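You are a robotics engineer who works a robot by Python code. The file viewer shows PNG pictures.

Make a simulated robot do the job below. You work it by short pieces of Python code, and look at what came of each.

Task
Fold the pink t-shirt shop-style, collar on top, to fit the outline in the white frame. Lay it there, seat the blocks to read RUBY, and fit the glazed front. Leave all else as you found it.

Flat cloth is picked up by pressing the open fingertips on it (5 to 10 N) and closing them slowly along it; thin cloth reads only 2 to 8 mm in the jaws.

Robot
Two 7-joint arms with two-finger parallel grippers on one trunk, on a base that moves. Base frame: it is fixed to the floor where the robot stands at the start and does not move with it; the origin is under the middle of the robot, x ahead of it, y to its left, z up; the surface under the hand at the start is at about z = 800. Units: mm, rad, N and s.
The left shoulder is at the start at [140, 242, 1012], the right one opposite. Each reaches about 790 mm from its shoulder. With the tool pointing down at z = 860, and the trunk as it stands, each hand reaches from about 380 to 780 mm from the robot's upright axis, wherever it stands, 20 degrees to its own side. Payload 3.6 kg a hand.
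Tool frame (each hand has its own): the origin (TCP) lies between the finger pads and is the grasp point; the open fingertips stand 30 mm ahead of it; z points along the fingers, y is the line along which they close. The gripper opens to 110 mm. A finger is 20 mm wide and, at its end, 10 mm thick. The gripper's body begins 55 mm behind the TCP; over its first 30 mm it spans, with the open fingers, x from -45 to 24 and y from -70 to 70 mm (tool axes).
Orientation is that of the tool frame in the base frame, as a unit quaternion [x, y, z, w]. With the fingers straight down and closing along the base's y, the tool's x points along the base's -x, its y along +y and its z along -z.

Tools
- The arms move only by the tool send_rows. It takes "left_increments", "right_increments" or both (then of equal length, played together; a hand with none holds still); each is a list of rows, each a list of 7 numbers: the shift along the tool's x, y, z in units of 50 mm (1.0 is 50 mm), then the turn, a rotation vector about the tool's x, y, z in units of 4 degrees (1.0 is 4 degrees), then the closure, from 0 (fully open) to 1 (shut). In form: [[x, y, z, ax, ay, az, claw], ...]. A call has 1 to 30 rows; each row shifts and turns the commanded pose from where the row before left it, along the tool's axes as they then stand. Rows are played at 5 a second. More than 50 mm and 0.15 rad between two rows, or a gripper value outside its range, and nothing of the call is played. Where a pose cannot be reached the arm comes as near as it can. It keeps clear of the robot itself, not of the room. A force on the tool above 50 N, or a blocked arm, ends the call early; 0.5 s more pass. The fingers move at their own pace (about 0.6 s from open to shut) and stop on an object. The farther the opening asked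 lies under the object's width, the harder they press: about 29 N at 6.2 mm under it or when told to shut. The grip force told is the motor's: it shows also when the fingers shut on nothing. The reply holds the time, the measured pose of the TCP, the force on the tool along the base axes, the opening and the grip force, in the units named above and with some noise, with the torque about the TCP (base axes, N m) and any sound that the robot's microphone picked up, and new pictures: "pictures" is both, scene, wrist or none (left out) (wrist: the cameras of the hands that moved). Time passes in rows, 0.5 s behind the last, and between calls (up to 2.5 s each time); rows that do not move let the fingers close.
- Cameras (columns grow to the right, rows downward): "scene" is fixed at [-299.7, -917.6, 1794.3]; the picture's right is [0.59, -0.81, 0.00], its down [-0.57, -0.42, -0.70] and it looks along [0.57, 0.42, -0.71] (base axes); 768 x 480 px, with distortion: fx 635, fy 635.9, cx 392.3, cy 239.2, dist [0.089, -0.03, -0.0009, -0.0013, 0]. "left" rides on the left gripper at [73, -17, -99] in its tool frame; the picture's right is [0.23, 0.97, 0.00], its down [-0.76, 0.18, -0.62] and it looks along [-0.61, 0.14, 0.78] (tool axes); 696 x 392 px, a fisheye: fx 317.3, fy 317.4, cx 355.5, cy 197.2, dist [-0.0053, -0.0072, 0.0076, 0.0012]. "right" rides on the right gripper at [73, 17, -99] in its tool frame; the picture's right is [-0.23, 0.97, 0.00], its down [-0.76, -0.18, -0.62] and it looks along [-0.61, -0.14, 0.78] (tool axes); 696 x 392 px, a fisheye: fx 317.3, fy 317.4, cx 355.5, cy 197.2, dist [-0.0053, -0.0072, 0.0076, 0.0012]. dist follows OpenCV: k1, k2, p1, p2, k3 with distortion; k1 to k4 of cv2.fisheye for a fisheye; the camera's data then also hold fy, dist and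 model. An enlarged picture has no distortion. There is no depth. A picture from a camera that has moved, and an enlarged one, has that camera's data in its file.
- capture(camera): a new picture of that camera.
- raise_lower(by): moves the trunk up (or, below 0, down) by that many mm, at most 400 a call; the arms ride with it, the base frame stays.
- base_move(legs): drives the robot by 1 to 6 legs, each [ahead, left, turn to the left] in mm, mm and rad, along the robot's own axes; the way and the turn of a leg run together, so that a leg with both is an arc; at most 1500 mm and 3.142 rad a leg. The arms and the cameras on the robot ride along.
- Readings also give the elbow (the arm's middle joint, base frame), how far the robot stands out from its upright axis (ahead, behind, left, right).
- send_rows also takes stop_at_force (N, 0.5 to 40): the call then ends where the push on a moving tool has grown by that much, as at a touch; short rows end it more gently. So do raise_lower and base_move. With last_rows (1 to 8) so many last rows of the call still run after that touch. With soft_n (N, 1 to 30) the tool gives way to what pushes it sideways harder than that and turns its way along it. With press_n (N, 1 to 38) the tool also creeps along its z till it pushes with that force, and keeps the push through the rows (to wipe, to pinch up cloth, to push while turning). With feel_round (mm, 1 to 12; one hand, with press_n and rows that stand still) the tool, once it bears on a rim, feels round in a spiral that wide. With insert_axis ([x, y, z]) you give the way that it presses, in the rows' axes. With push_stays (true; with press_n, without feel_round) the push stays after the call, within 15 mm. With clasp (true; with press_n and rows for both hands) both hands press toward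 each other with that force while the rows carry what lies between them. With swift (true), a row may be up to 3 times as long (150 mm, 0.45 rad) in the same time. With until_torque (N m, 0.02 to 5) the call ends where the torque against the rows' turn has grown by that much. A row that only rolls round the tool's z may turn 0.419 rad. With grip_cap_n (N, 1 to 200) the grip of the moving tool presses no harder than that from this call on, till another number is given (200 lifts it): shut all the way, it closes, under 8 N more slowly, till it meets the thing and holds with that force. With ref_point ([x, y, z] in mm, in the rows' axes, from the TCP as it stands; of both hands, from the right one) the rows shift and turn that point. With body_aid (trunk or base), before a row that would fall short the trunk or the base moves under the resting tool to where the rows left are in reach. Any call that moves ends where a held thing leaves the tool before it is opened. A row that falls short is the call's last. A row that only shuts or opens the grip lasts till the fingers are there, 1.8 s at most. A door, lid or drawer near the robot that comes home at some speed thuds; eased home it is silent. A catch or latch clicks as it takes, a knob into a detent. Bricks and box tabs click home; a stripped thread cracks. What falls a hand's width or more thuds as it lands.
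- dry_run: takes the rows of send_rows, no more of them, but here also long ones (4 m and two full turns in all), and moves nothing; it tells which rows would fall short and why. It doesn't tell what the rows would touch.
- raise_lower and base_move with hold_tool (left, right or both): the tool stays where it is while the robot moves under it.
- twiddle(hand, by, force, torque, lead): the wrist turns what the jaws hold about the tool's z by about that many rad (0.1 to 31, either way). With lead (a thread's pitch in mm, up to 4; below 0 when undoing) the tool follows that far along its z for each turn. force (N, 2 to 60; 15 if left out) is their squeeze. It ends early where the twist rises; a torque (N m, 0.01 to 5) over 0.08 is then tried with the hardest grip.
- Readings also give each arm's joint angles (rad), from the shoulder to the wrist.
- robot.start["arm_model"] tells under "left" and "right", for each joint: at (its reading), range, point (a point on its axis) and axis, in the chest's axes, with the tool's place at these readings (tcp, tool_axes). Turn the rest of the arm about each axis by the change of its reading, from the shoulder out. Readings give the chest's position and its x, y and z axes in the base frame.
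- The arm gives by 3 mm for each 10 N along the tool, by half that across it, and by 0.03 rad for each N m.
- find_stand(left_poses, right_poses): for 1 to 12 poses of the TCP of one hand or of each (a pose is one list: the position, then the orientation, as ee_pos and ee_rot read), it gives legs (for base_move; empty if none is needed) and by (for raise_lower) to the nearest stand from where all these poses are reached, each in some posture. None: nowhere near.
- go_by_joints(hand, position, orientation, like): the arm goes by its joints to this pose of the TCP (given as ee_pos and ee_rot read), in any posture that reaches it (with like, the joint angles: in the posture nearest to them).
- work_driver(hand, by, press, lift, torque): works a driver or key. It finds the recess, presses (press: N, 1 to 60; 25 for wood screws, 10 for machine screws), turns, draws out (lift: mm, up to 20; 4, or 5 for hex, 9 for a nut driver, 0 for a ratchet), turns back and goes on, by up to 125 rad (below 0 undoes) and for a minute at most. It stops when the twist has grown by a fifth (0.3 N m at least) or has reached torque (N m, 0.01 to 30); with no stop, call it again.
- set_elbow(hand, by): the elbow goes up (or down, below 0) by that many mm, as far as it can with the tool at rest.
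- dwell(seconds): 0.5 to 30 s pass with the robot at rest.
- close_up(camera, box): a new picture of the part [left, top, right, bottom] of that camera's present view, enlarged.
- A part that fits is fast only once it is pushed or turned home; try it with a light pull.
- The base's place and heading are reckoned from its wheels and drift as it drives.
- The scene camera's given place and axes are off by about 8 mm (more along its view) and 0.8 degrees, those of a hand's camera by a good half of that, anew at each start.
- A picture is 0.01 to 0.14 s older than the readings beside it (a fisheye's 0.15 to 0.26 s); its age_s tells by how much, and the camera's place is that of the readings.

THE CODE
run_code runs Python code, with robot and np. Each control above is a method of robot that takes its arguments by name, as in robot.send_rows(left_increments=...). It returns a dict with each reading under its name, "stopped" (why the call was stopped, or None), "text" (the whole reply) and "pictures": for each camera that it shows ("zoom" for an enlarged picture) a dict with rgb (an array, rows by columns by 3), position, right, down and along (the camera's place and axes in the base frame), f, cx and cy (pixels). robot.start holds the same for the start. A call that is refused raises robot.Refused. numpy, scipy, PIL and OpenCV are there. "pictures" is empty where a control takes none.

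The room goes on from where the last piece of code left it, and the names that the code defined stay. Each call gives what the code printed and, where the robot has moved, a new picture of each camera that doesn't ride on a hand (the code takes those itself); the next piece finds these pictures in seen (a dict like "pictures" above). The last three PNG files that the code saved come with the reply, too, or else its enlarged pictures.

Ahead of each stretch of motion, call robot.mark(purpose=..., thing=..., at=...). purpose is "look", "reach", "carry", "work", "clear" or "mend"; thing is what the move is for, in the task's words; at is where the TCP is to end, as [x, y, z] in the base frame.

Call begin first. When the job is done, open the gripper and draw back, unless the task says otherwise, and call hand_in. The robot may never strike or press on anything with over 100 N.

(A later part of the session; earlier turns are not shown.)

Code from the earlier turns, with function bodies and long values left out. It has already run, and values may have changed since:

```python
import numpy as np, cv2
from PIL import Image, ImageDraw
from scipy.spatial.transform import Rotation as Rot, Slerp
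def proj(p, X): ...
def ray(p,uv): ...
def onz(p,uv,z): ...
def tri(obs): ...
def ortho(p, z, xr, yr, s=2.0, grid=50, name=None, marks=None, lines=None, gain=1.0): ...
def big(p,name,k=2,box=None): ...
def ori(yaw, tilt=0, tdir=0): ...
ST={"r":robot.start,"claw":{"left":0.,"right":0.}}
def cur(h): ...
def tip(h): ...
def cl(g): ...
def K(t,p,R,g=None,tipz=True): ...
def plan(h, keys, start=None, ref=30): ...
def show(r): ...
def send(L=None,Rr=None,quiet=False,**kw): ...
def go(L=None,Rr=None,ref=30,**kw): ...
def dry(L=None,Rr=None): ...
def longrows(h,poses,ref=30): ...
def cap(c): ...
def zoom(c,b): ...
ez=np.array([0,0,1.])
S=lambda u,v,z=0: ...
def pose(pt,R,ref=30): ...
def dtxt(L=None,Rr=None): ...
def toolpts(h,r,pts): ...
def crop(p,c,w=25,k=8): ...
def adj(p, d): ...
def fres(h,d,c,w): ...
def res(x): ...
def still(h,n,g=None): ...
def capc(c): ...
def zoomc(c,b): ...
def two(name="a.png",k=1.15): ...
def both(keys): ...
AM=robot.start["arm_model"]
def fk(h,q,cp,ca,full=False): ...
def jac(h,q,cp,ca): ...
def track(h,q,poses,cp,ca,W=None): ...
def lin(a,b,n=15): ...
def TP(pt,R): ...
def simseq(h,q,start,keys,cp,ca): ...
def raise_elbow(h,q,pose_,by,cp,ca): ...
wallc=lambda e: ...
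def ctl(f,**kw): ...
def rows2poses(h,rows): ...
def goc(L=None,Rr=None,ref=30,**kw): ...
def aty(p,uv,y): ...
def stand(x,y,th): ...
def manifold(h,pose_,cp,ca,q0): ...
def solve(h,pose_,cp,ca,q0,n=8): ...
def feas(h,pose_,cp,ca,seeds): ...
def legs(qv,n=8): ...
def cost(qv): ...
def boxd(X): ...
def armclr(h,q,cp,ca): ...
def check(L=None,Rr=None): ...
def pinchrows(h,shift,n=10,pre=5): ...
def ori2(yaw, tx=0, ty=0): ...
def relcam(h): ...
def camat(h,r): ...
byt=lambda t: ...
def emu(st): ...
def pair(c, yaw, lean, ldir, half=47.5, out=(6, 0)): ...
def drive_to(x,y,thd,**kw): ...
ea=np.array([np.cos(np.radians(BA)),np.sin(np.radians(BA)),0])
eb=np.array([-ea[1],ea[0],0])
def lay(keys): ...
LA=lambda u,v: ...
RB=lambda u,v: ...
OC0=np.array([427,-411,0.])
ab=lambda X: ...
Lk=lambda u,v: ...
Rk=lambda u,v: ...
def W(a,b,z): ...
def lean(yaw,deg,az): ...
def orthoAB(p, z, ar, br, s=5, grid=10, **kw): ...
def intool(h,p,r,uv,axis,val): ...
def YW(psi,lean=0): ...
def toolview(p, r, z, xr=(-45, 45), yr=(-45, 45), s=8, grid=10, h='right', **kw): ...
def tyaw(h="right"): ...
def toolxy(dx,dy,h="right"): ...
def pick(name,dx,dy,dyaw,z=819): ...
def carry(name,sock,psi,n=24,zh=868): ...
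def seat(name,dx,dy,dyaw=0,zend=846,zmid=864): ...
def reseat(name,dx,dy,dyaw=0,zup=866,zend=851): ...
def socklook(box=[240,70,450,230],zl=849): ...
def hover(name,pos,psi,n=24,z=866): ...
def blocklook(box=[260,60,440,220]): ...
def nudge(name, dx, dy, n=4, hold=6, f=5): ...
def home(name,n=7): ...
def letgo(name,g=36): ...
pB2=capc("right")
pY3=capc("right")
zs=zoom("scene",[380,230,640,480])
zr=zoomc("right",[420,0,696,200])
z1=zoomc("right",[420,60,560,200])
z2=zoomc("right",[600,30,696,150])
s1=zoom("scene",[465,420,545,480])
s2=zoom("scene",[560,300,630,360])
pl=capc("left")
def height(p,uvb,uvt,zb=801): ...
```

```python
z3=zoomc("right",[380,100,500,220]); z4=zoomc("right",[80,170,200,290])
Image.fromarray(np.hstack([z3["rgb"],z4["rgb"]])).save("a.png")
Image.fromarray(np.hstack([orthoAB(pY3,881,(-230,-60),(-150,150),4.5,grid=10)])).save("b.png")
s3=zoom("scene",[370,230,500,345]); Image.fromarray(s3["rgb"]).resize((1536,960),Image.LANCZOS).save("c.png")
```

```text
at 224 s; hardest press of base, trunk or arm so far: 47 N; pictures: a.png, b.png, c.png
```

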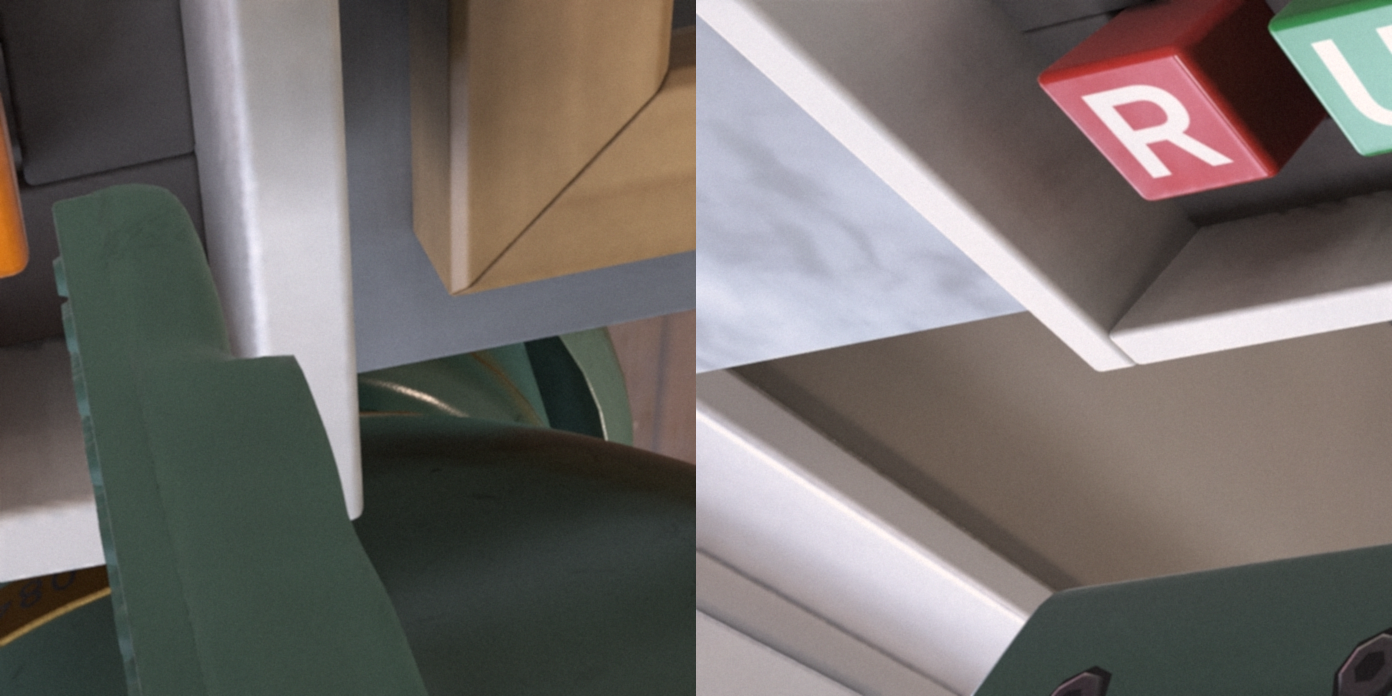

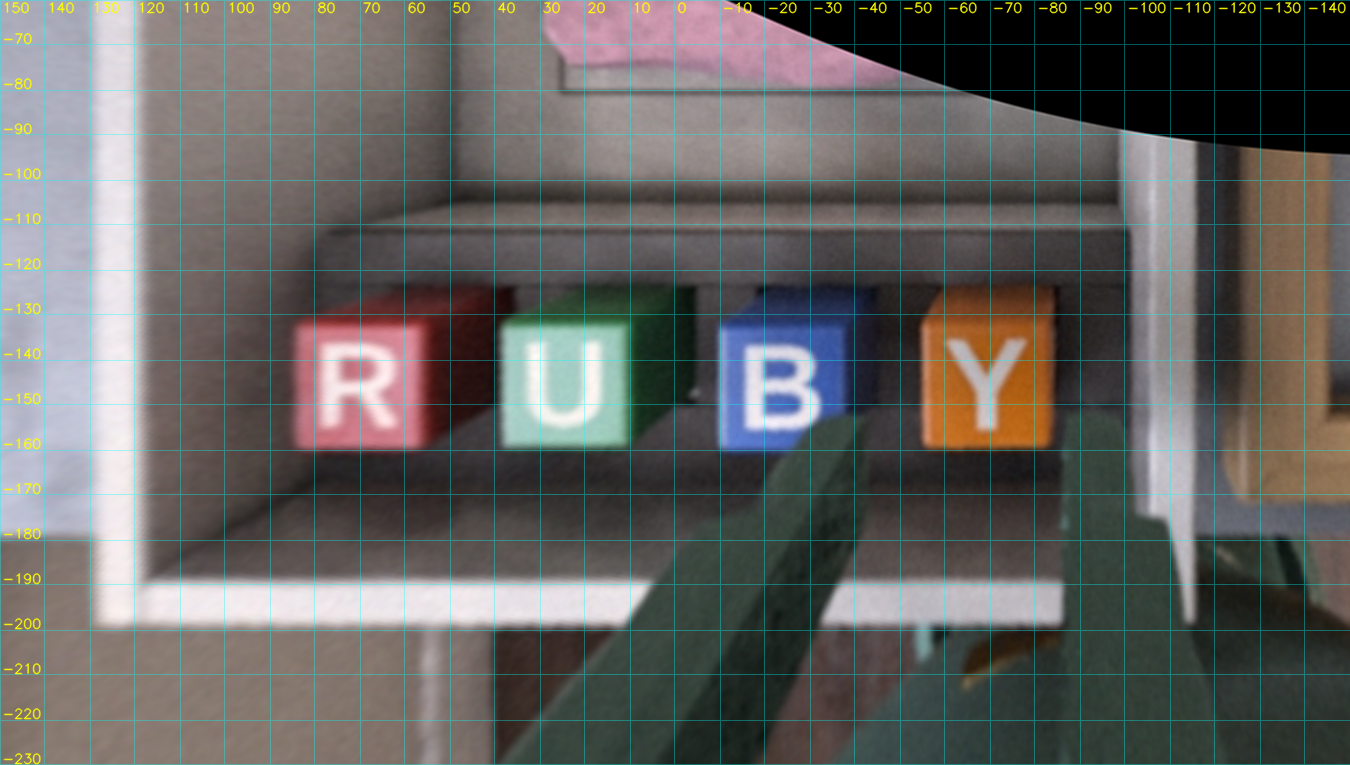

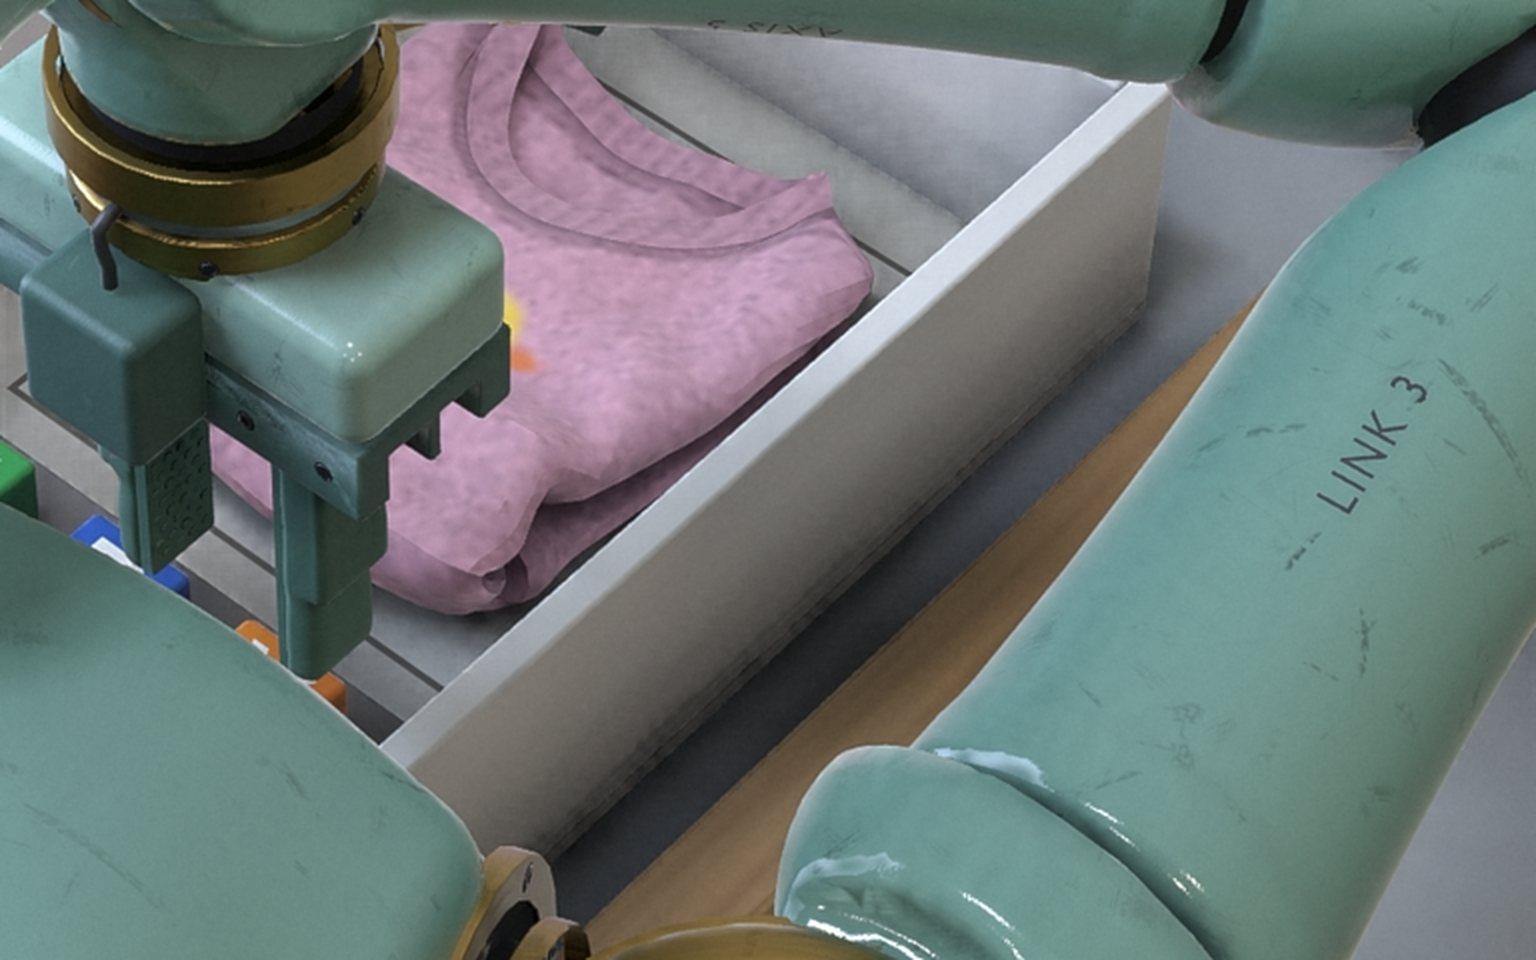

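```python
s4=zoom("scene",[565,315,605,340]); z5=zoomc("right",[640,60,696,116])
Image.fromarray(np.clip(s4["rgb"]*1.4,0,255).astype(np.uint8)).resize((1536,960),Image.LANCZOS).save("a.png")
Image.fromarray(np.clip(z5["rgb"]*1.5,0,255).astype(np.uint8)).resize((1044,1044),Image.LANCZOS).save("b.png")
# side elevation of the far bar's inner face, seen by the scene camera
def elev(p,axis,val,ur,zr,s=20):
    us=np.arange(ur[0],ur[1],1/s); zs=np.arange(zr[1],zr[0],-1/s); U,Z=np.meshgrid(us,zs)
    X=OC0+ez*Z[...,None]+(ea*val+eb*U[...,None] if axis=="a" else eb*val+ea*U[...,None])
    uv=proj(p,X).astype(np.float32); im=cv2.remap(np.ascontiguousarray(p["rgb"]),uv[...,0],uv[...,1],cv2.INTER_CUBIC); im=np.clip(im*1.5,0,255).astype(np.uint8)
    for z in range(int(zr[0]),int(zr[1])+1,2):
        y=int((zr[1]-z)*s); cv2.line(im,(0,y),(25,y),(0,255,255),1); cv2.putText(im,str(z),(28,y+4),0,.45,(255,255,0),1)
    return im
Image.fromarray(np.hstack([elev(s4,"a",112.5,(-355,-335),(795,830)),elev(z1,"a",-181.5,(-200,-180),(795,830)),elev(z2,"b",-374,(-160,-140),(795,830))])).save("c.png")
```

```text
at 224 s; hardest press of base, trunk or arm so far: 47 N; pictures: a.png, b.png, c.png
```

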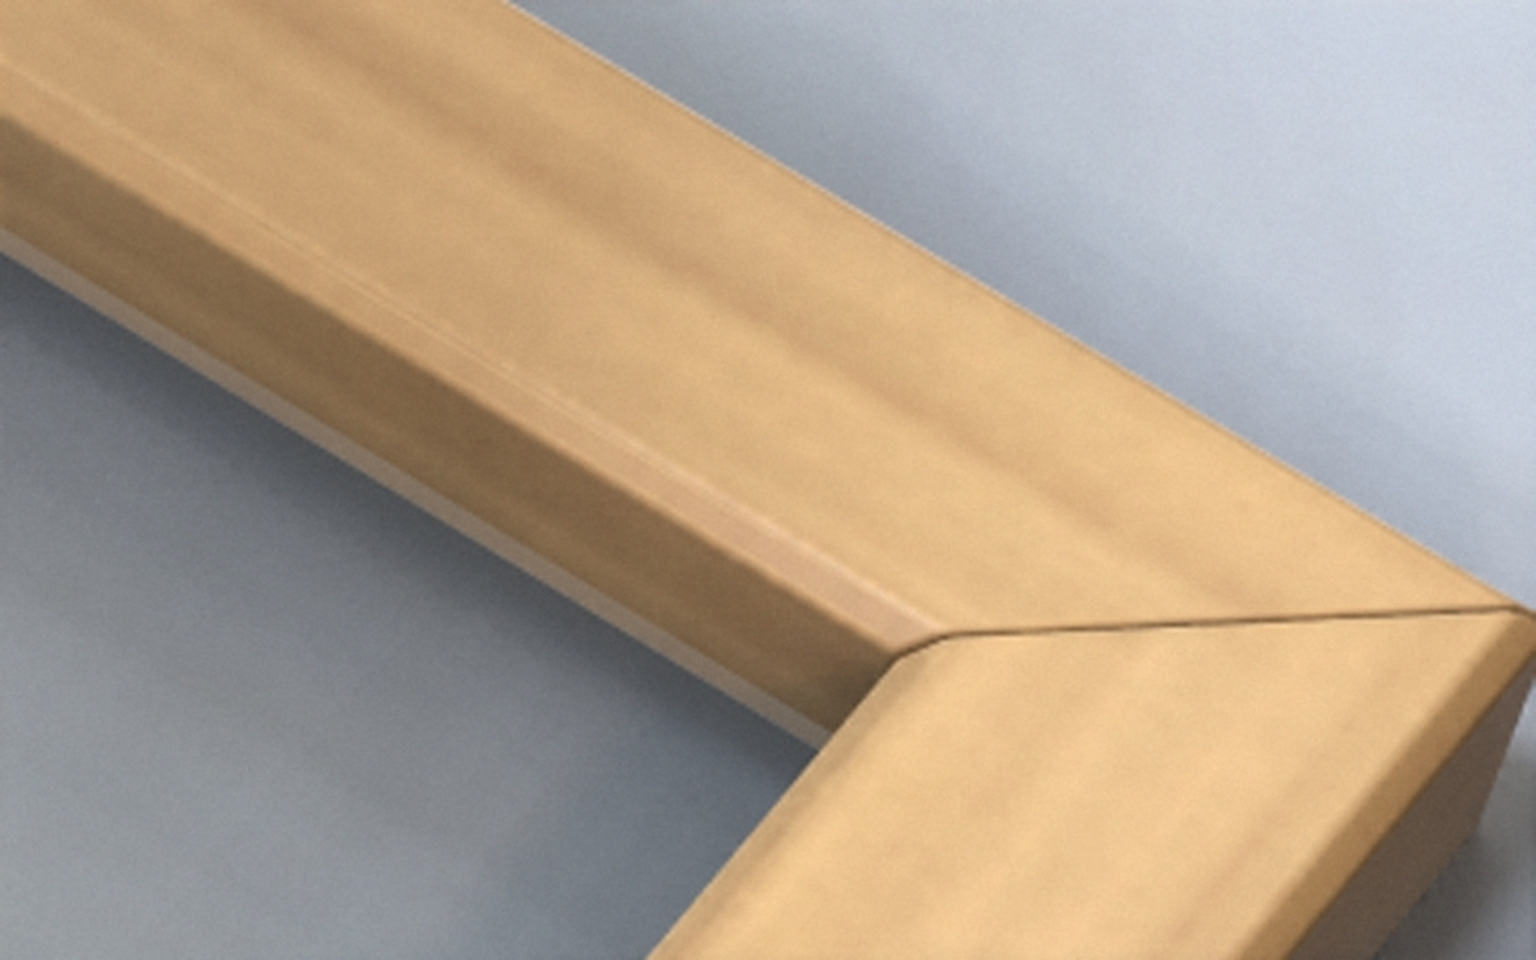

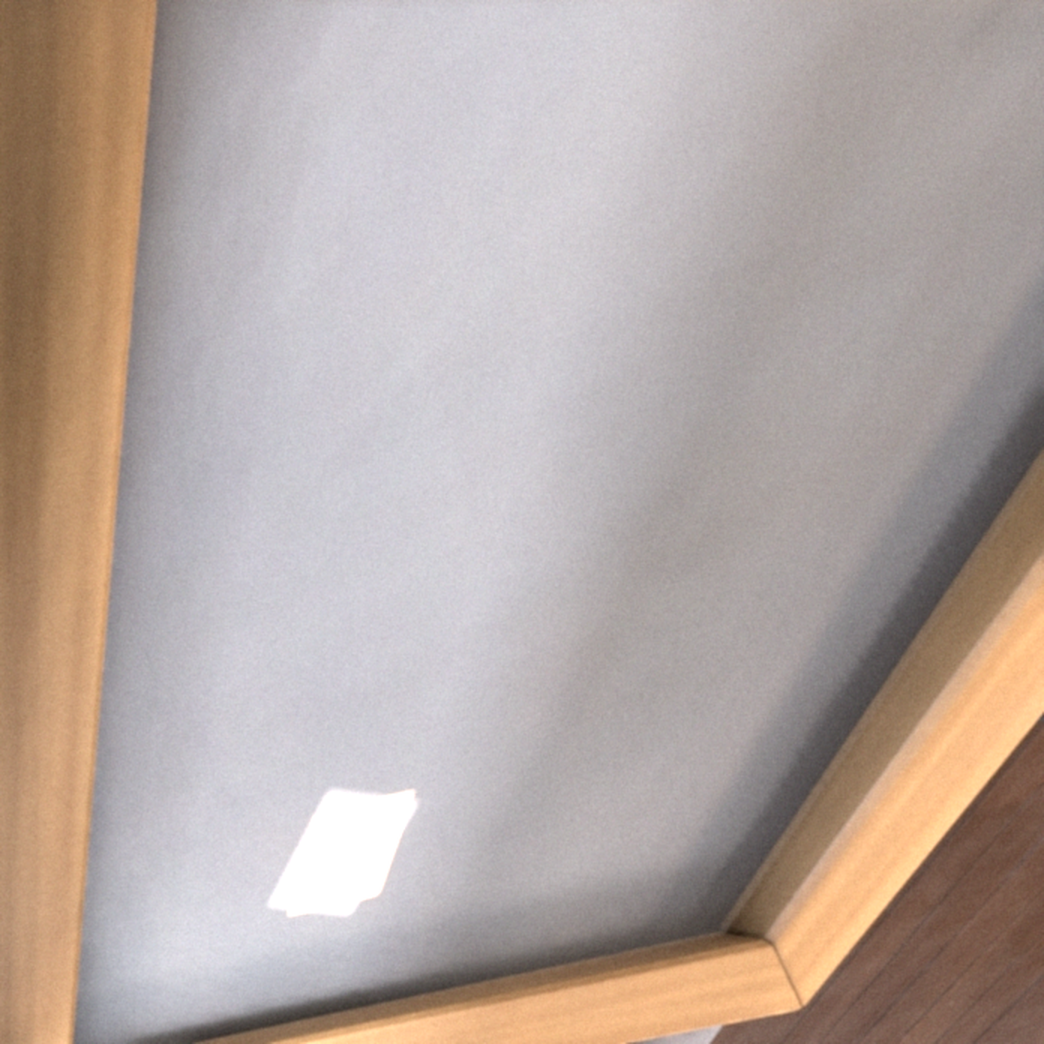

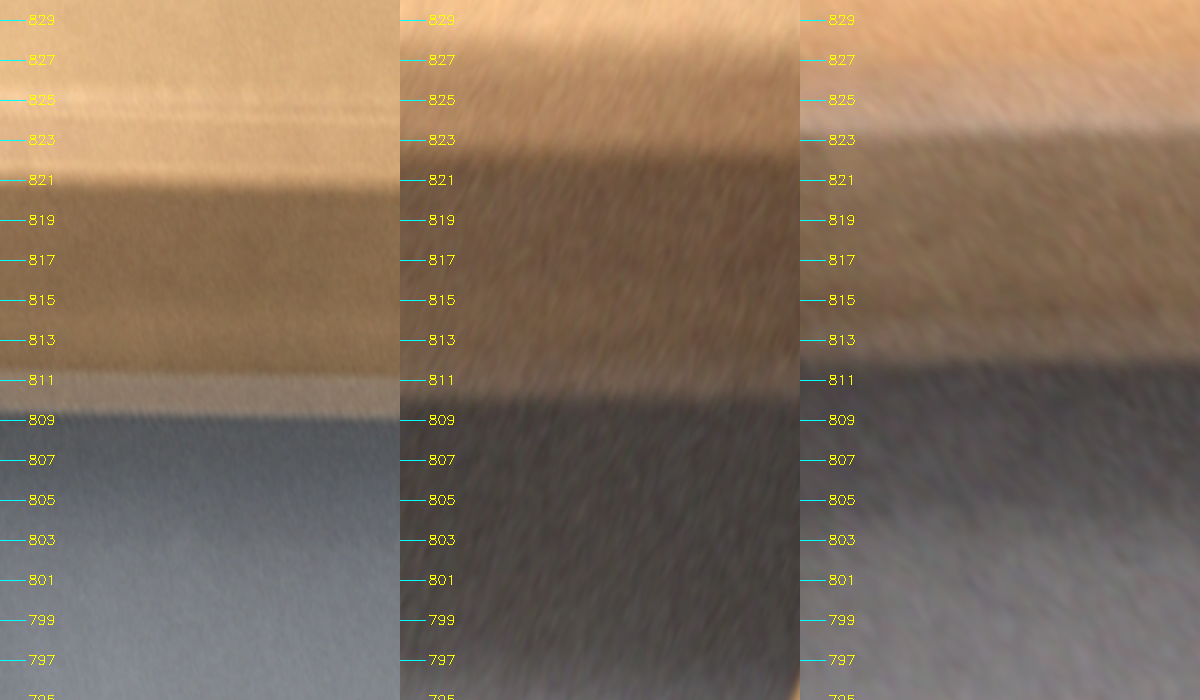

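```python
zl=zoomc("left",[50,40,230,220])
ims=[]
for p in (pB2,zl):
    ims.append(np.hstack([orthoAB(p,z,(-110,120),(-115,115),3,grid=20) for z in (806,826)]))
Image.fromarray(np.vstack(ims)).save("a.png")
print(ab(np.array(pB2["position"])),ab(np.array(zl["position"])))
```

```text
[-170.4  -92.5 1027. ] [-101.7  237.7 1063.6]
at 224 s; hardest press of base, trunk or arm so far: 47 N; pictures: a.png
```

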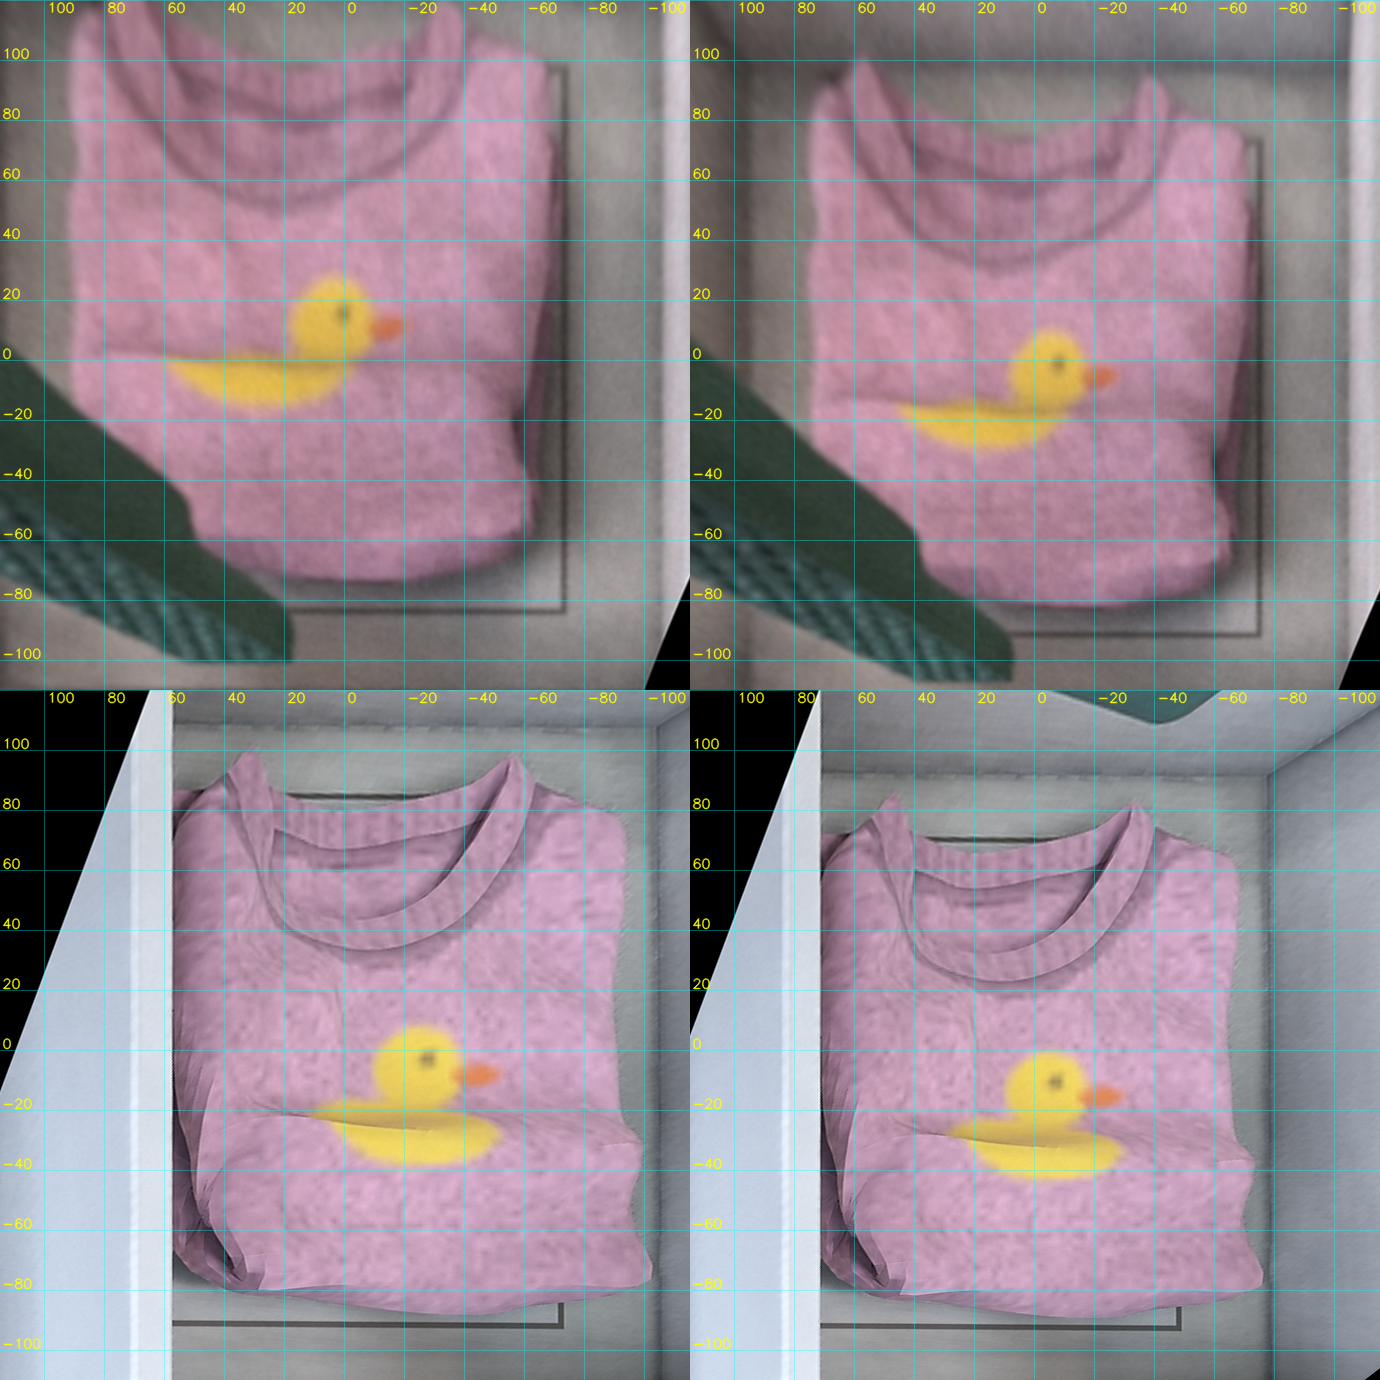

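```python
FA,FBL,FBR=-34,-156,-388; DA,DB=1.5,276
def seqs(d,psiR,psiL=0):
    L=[(W(FA-d,FBL,915),YW(psiL)),(W(FA-d,FBL,812),YW(psiL)),(W(FA-d,FBL,916),YW(psiL)),(W(FA-d,FBL+138,916),YW(psiL)),(W(FA-d,FBL+DB,916),YW(psiL)),(W(FA-d,FBL+DB,886),YW(psiL))]
    R=[(W(FA+d,FBR,880),YW(psiR)),(W(FA+d,FBR,812),YW(psiR)),(W(FA+d,FBR,916),YW(psiR)),(W(FA+d,FBR+138,916),YW(psiR)),(W(FA+d,FBR+DB,916),YW(psiR)),(W(FA+d,FBR+DB,886),YW(psiR))]
    return L,R
r=ST["r"]
for d in (25,50,70):
  for psiR in (180,):
    L,R=seqs(d,psiR)
    print("d",d,psiR,dtxt(longrows("left",L),longrows("right",R)))
    for h,S in (("left",L),("right",R)):
        q=np.array(r[h+"_joint angles"]); p0,Ra=cur(h); p0=p0+Ra.apply([0,0,30])
        for pt,Rn in S:
            sl=Slerp([0,1],Rot.concatenate([Ra,Rn])); ps=[(p0+(pt-p0)*u-sl(u).apply([0,0,30]),sl(u)) for u in np.linspace(0,1,15)[1:]]
            o=track(h,q,ps,r["chest position"],r["chest axes"]); q=o[-1][0]; p0,Ra=pt,Rn
            print("   ",h,ab(pt).round(),"elb",o[-1][1].round(),"q",q.round(2).tolist(),"box",round(min(armclr(h,x[0],r["chest position"],r["chest axes"]) for x in o)),"wall",round(min(wallc(x[1]) for x in o)),"err",round(o[-1][2]))
print(AM["right"]["range"])
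```

```text
d 25 180 left hand would fall short: row 1, 2, 3 (row 1: the arm would meet the other arm; short by 67.0 mm and 0.052 rad || right hand would fall short: row 1, 2, 3, 4 (row 1: joint 4 at its end ; short by 262.0 mm and 0.0 rad
    left [ -59. -156.  915.] elb [ 245. -293. 1170.] q [2.54, -0.4, -1.73, 1.28, 2.75, -1.66, 1.66] box 184 wall 392 err 0
    left [ -59. -156.  812.] elb [ 284. -281. 1077.] q [2.16, -0.4, -1.71, 1.37, 2.35, -1.66, 1.82] box 95 wall 641 err 0
    left [ -59. -156.  916.] elb [ 265. -283. 1135.] q [2.37, -0.39, -1.57, 1.28, 2.61, -1.86, 1.84] box 102 wall 641 err 0
    left [-59. -18. 916.] elb [ 265. -151. 1136.] q [2.32, 0.03, -1.59, 1.65, 2.57, -1.86, 1.79] box 162 wall 513 err 0
    left [-59. 120. 916.] elb [ 224.  -43. 1117.] q [2.28, 0.41, -1.61, 1.79, 2.56, -1.96, 1.62] box 179 wall 409 err 0
    left [-59. 120. 886.] elb [ 229.  -40. 1097.] q [2.21, 0.41, -1.62, 1.83, 2.47, -1.91, 1.62] box 165 wall 405 err 0
    right [  -9. -388.  880.] elb [ 182. -987. 1002.] q [2.26, 1.78, -1.53, 2.33, 2.73, -2.44, -1.21] box 159 wall 1062 err 0
    right [  -9. -388.  812.] elb [ 165. -989.  985.] q [2.3, 1.84, -1.82, 2.38, 2.34, -2.15, -1.44] box 171 wall 1358 err 0
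    right [  -9. -388.  916.] elb [ 184. -986. 1032.] q [1.8, 1.75, -0.99, 2.28, 2.86, -2.45, -1.2] box 171 wall 1356 err 0
    right [  -9. -250.  916.] elb [ 264. -917. 1161.] q [0.08, 2.06, 0.56, 2.32, 2.62, -1.72, -1.3] box 171 wall 1279 err 0
    right [  -9. -112.  916.] elb [ 328. -785. 1226.] q [-0.24, 2.54, 0.83, 2.12, 2.64, -1.41, -1.26] box 171 wall 1141 err 0
    right [  -9. -112.  886.] elb [ 340. -781. 1216.] q [-0.3, 2.54, 0.81, 2.15, 2.54, -1.33, -1.25] box 165 wall 1135 err 0
d 50 180 right hand would fall short: row 1 (row 1: joint 4 at its end ; short by 250.0 mm and 0.0 rad
    left [ -84. -156.  915.] elb [ 240. -284. 1181.] q [2.57, -0.37, -1.71, 1.39, 2.74, -1.61, 1.71] box 189 wall 391 err 0
    left [ -84. -156.  812.] elb [ 274. -283. 1111.] q [2.3, -0.4, -1.79, 1.48, 2.41, -1.49, 1.8] box 95 wall 644 err 0
    left [ -84. -156.  916.] elb [ 252. -278. 1164.] q [2.49, -0.36, -1.64, 1.39, 2.67, -1.7, 1.8] box 102 wall 641 err 0
    left [-84. -18. 916.] elb [ 248. -147. 1167.] q [2.44, 0.06, -1.68, 1.75, 2.6, -1.69, 1.73] box 180 wall 511 err 0
    left [-84. 120. 916.] elb [ 204.  -37. 1146.] q [2.4, 0.45, -1.73, 1.9, 2.57, -1.8, 1.56] box 195 wall 405 err 0
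    left [-84. 120. 886.] elb [ 211.  -34. 1129.] q [2.34, 0.45, -1.75, 1.93, 2.48, -1.75, 1.57] box 165 wall 401 err 0
    right [  16. -388.  880.] elb [ 190. -985. 1030.] q [1.74, 1.74, -1.09, 2.24, 2.6, -2.25, -1.4] box 159 wall 1064 err 0
    right [  16. -388.  812.] elb [ 181. -987. 1026.] q [1.73, 1.78, -1.33, 2.29, 2.26, -1.93, -1.59] box 171 wall 1355 err 0
    right [  16. -388.  916.] elb [ 202. -982. 1032.] q [1.73, 1.7, -0.94, 2.2, 2.82, -2.46, -1.23] box 171 wall 1350 err 0
    right [  16. -250.  916.] elb [ 327. -917. 1034.] q [2.0, 1.24, -1.21, 2.23, 2.82, -2.44, -0.75] box 171 wall 1273 err 0
    right [  16. -112.  916.] elb [ 411. -799. 1048.] q [2.02, 0.77, -1.28, 2.04, 2.7, -2.36, -0.55] box 171 wall 1146 err 0
    right [  16. -112.  886.] elb [ 412. -801. 1025.] q [1.93, 0.78, -1.27, 2.07, 2.6, -2.33, -0.56] box 153 wall 1146 err 0
d 70 180 every row is in reach
    left [-104. -156.  915.] elb [ 235. -279. 1190.] q [2.6, -0.34, -1.69, 1.48, 2.73, -1.57, 1.75] box 193 wall 390 err 0
    left [-104. -156.  812.] elb [ 266. -286. 1132.] q [2.39, -0.4, -1.82, 1.56, 2.44, -1.38, 1.8] box 95 wall 644 err 0
    left [-104. -156.  916.] elb [ 241. -276. 1182.] q [2.56, -0.34, -1.66, 1.48, 2.7, -1.61, 1.79] box 102 wall 641 err 0
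    left [-104.  -18.  916.] elb [ 235. -146. 1187.] q [2.52, 0.08, -1.73, 1.84, 2.61, -1.6, 1.72] box 190 wall 511 err 0
    left [-104.  120.  916.] elb [ 189.  -33. 1163.] q [2.48, 0.47, -1.79, 1.98, 2.58, -1.72, 1.54] box 195 wall 402 err 0
    left [-104.  120.  886.] elb [ 197.  -30. 1147.] q [2.42, 0.47, -1.81, 2.02, 2.48, -1.66, 1.55] box 165 wall 399 err 0
    right [  36. -388.  880.] elb [ 204. -982. 1035.] q [1.57, 1.7, -0.94, 2.17, 2.57, -2.23, -1.44] box 159 wall 1065 err 0
    right [  36. -388.  812.] elb [ 196. -984. 1033.] q [1.53, 1.74, -1.16, 2.22, 2.25, -1.9, -1.64] box 171 wall 1350 err 0
    right [  36. -388.  916.] elb [ 216. -978. 1034.] q [1.56, 1.66, -0.8, 2.13, 2.78, -2.46, -1.26] box 171 wall 1345 err 0
    right [  36. -250.  916.] elb [ 336. -910. 1023.] q [1.89, 1.21, -1.09, 2.16, 2.85, -2.55, -0.72] box 171 wall 1265 err 0
    right [  36. -112.  916.] elb [ 415. -794. 1031.] q [1.95, 0.75, -1.2, 1.97, 2.73, -2.49, -0.51] box 171 wall 1141 err 0
    right [  36. -112.  886.] elb [ 415. -796. 1006.] q [1.84, 0.76, -1.17, 2.0, 2.64, -2.47, -0.52] box 148 wall 1141 err 0
[[-1.15192, 2.96706], [-0.40143, 2.56563], [-2.56563, 2.56563], [0.03491, 2.51327], [-2.86234, 2.86234], [-2.86234, 2.86234], [-3.00197, 3.00197]]
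at 224 s; hardest press of base, trunk or arm so far: 47 N; pictures: scene
```

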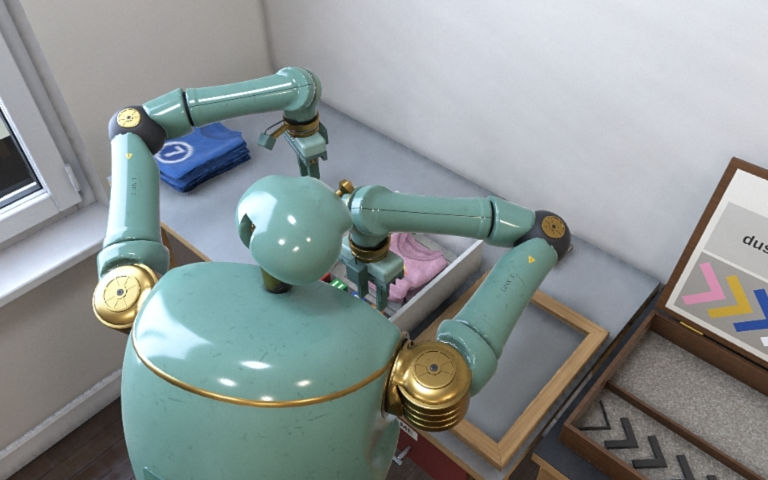

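```python
d=68
aL=ab(tip("left")); print(aL)
Lk=[(5,W(-35,185,938),YW(-15),40),(15,W(-98,-90,925),YW(-3),40),(19,W(FA-d-5,-154,903),YW(0),40),(23,W(FA-d-5,-156,860),YW(0),40)]
Rk=[(5,W(-85,-100,925),YW(180),40),(11,W(10,-215,922),YW(180),44),(18,W(FA+d,-368,895),YW(180),46),(23,W(FA+d,FBR,858),YW(180),46)]
Lr,_=plan("left",Lk); Rw,_=plan("right",Rk)
print([ab(p+R.apply([0,0,30])).round().tolist() for p,R in rows2poses("left",Lr)][12:])
ok=check(Lr,Rw)
if ok:
    robot.mark(purpose="reach",thing="glazed front",at=[float(x) for x in W(FA+d,FBR,842)])
    r=send(Lr,Rw)
    print("elbows",r["left_elbow"],r["right_elbow"])
    pl,pr=two()
    zL=zoomc("left",[250,40,470,260]); zR=zoomc("right",[250,40,470,260])
    Image.fromarray(np.hstack([toolview(zL,r,822,(-70,30),(-50,50),7,h="left"),toolview(zR,r,822,(-70,30),(-50,50),7)])).save("b.png")
```

```text
[-24.3 230.  934.3]
[[-88.0, -41.0, 929.0], [-94.0, -68.0, 927.0], [-98.0, -90.0, 925.0], [-101.0, -111.0, 922.0], [-104.0, -131.0, 916.0], [-106.0, -147.0, 910.0], [-107.0, -154.0, 903.0], [-107.0, -155.0, 892.0], [-107.0, -155.0, 878.0], [-107.0, -156.0, 865.0], [-107.0, -156.0, 860.0]]
every row is in reach
  left wall 383 box 142 elbow zmin 1131 end [ 248.  -284.2 1168.1] q [2.52, -0.37, -1.77, 1.55, 2.6, -1.42, 1.75] err 0
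  right wall 1038 box 156 elbow zmin 1024 end [ 200.3 -983.2 1024.3] q [1.79, 1.71, -1.22, 2.2, 2.48, -2.17, -1.48] err 0
left tip [ 303.3 -554.4  860. ] rv [ 0.  -0.2 -6.4] F [-0.3, 0.2, 0.0] gap 40.6 gf 0.0 q [2.423, -0.358, -1.705, 1.557, 2.517, -1.531, 1.852]
right tip [ 417.2 -801.   857.4] rv [ -0.3  -0.2 173.7] F [-0.2, 0.3, 0.0] gap 44.4 gf 0.1 q [1.979, 1.709, -1.398, 2.208, 2.484, -2.204, -1.449]
t 229.4 stopped: None | ["left joints allow a turn about the tool's z of: [5.411, -1.396]", "right joints allow a turn about the tool's z of: [4.538, -1.571]", 'hardest press of base, trunk or arm so far: 47 N', 'stops so far: 1'] [36.2, -454.3, 1019.9] [-79.0, -488.3, 0.297]
elbows [261.1, -276.3, 1148.1] [199.9, -983.9, 1017.1]
at 229 s; hardest press of base, trunk or arm so far: 47 N; pictures: scene, a.png, b.png
```

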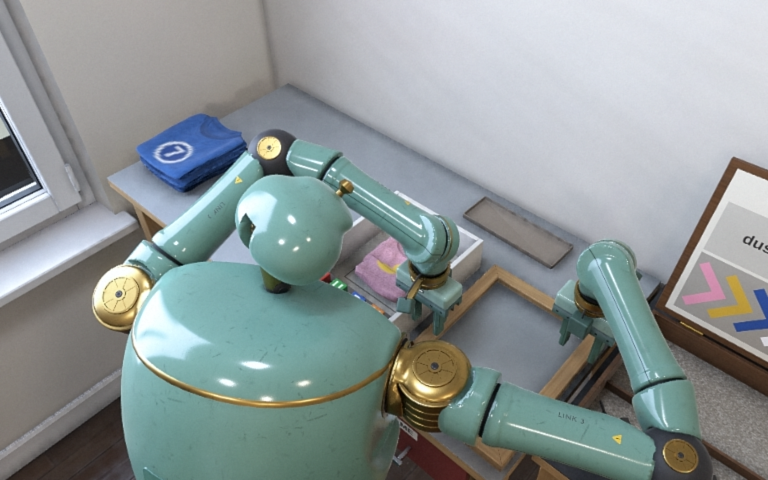

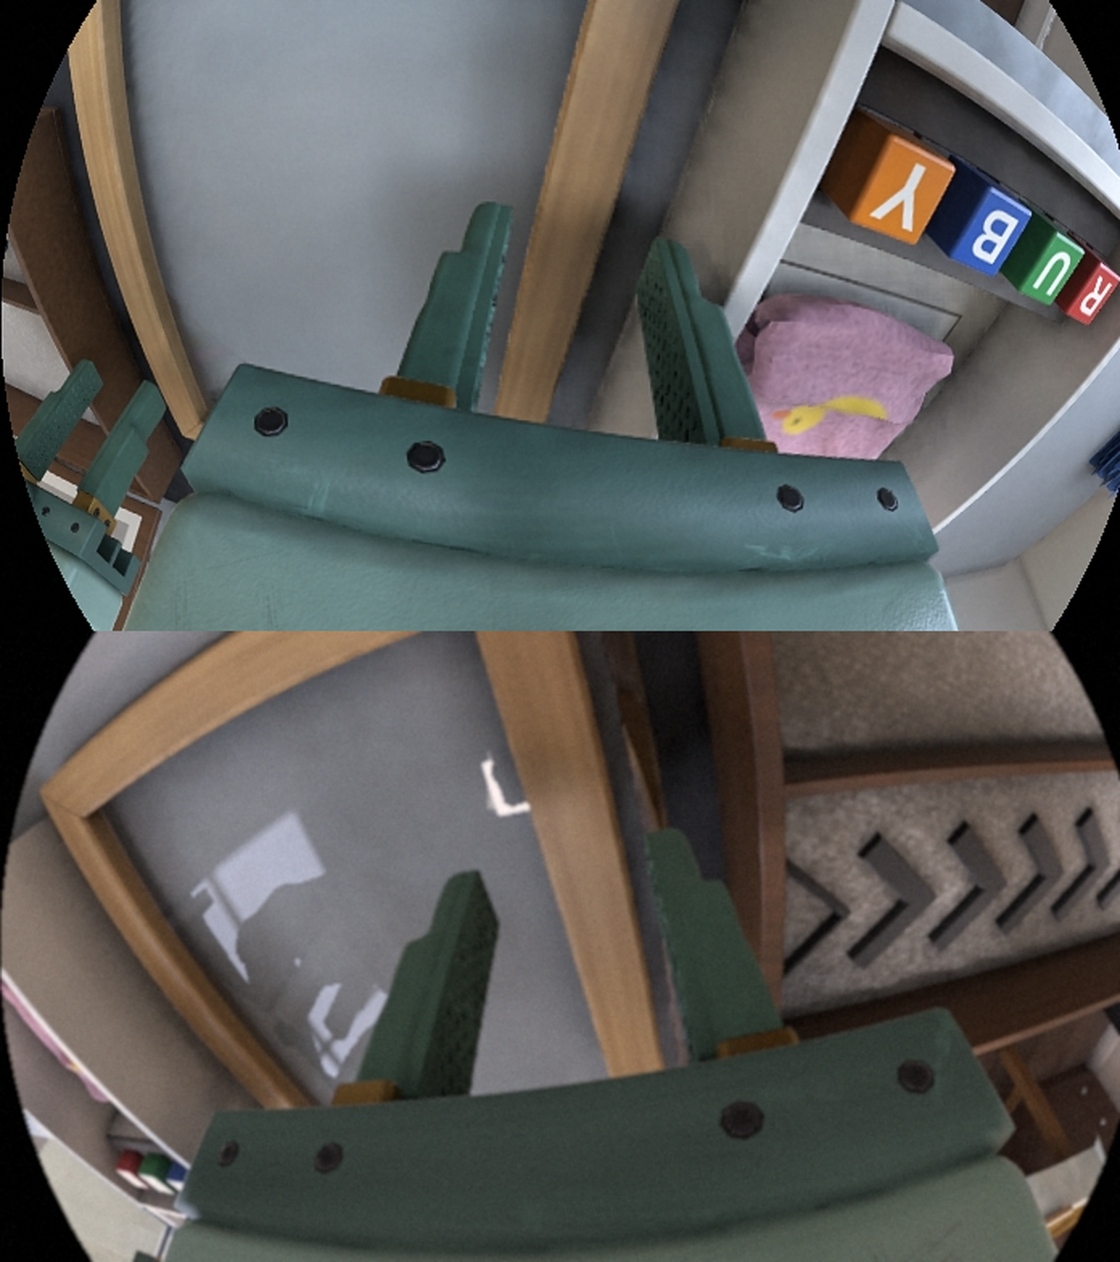

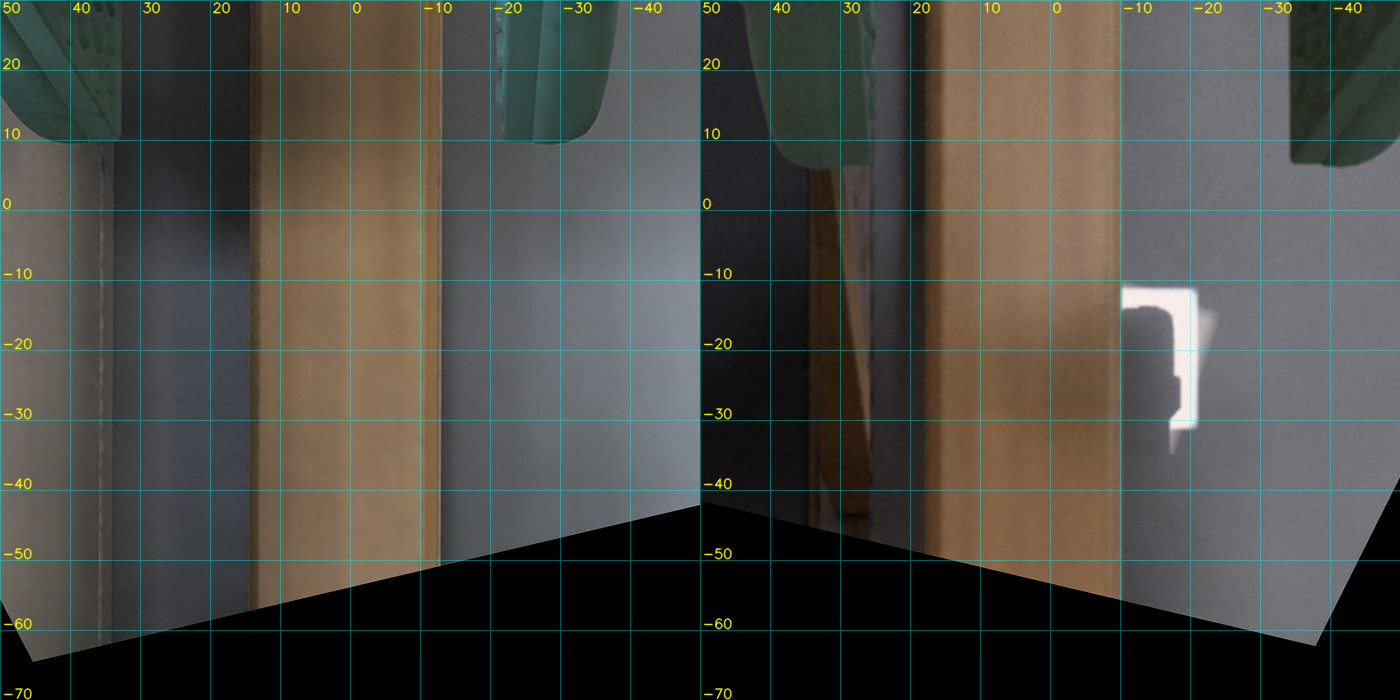

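```python
X,e=tri([(pr,(784/1.61,(778-631)/1.61)),(zs,(571,290))]); print("case wall top",ab(X),e)
plH,prH=pl,pr
zRa=zoomc("right",[0,0,260,200]); zLa=zoomc("left",[440,0,696,200])
Image.fromarray(np.hstack([orthoAB(zRa,822,(-20,170),(-400,-100),3,grid=10)])).save("a.png")
Image.fromarray(np.hstack([orthoAB(zLa,883,(-230,-40),(-160,140),3,grid=10)])).save("b.png")
Image.fromarray(np.hstack([zRa["rgb"],zLa["rgb"]])).save("c.png")
```

```text
case wall top [  39.9 -454.3  830.9] [8.5, 8.5]
at 229 s; hardest press of base, trunk or arm so far: 47 N; pictures: a.png, b.png, c.png
```

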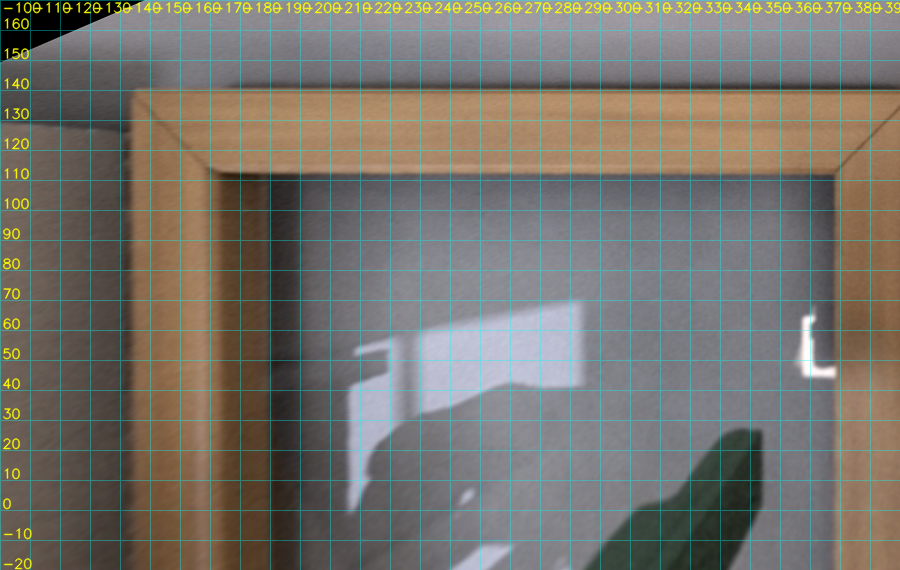

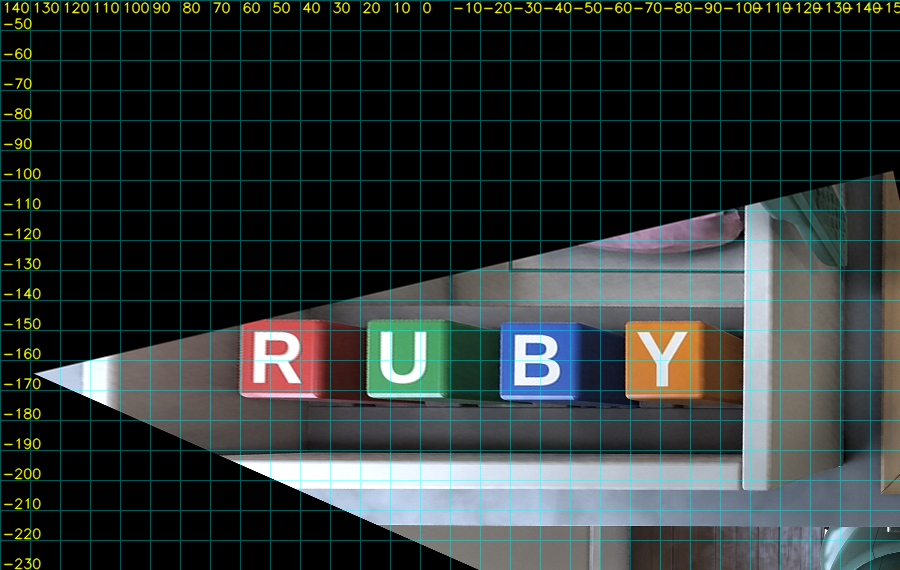

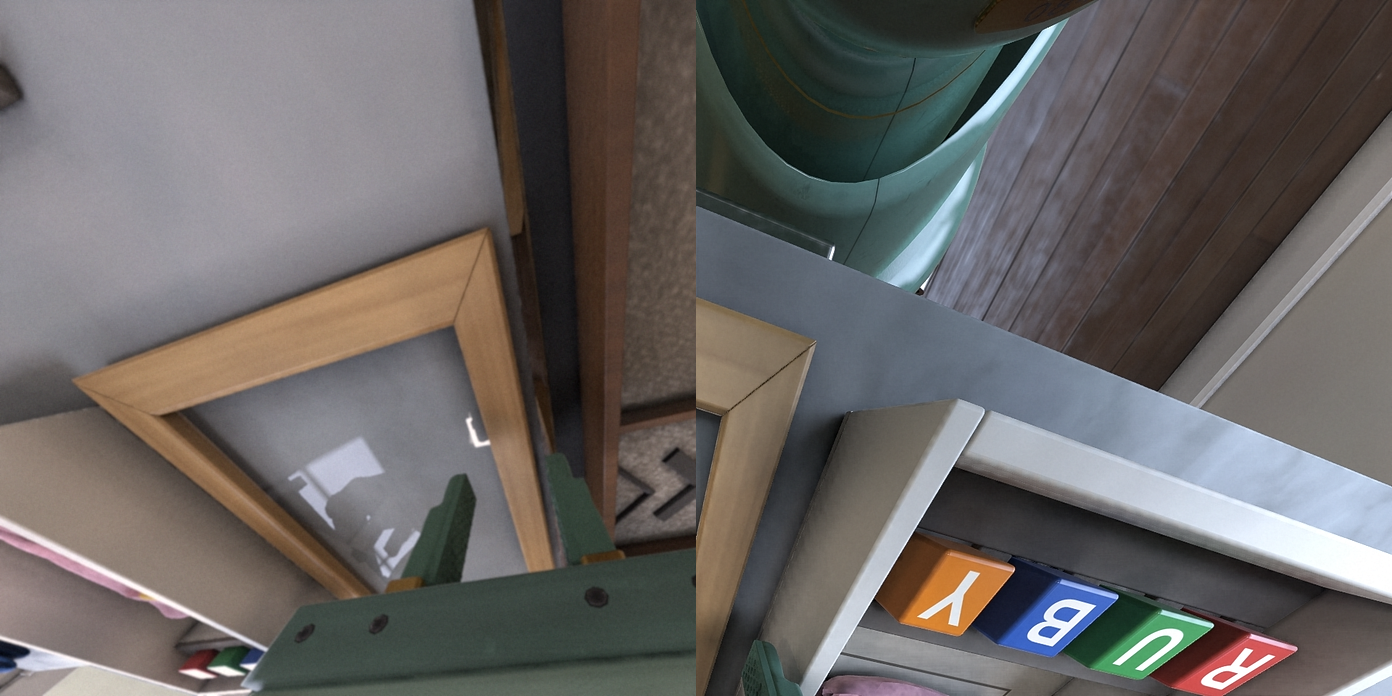

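```python
zLb=zoomc("left",[380,0,580,60]); Image.fromarray(zLb["rgb"]).resize((1044,1044),Image.LANCZOS).save("a.png")
print("camL",ab(np.array(zLa["position"])),"camR",ab(np.array(zRa["position"])),ab(tip("left")),ab(tip("right")))
for zb in (798,801,804): print("box NR corner L",height(zLa,(848-696,411),(958-696,398),zb))
for z in (819,822): print("front NL",ab(onz(zLa,(816-696,341),z)),"inner",ab(onz(zLa,(724-696,416),z)), "| R cam FL",ab(onz(zRa,(74,381),z)),"FR",ab(onz(zRa,(488,228),z)))
print("box far-right bottom R cam",ab(onz(zRa,(95,407),801)))
Image.fromarray(np.hstack([orthoAB(zLb,z,(-230,-170),(-180,-100),8,grid=10) for z in (801,822)])).save("b.png")
Image.fromarray(orthoAB(zLb,883,(-230,-170),(-180,-100),8,grid=10)).save("c.png")
```

```text
camL [-183.2 -175.   989.2] camR [ 105.2 -408.8  980.9] [-107.2 -156.1  860. ] [  33.1 -388.8  857.4]
box NR corner L (array([-205. , -113.2,  798. ]), array([-204.5, -113. ,  878.1]))
box NR corner L (array([-204.6, -114.2,  801. ]), array([-204.1, -114. ,  879.8]))
box NR corner L (array([-204.3, -115.1,  804. ]), array([-203.8, -115. ,  881.5]))
front NL [-217.3 -140.9  819. ] inner [-189.9 -167.7  819. ] | R cam FL [ 140.1 -140.9  819. ] FR [ 140.3 -405.6  819. ]
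front NL [-216.7 -141.5  822. ] inner [-189.8 -167.8  822. ] | R cam FL [ 139.4 -145.8  822. ] FR [ 139.6 -405.7  822. ]
box far-right bottom R cam [ 128.5 -103.4  801. ]
at 229 s; hardest press of base, trunk or arm so far: 47 N; pictures: a.png, b.png, c.png
```

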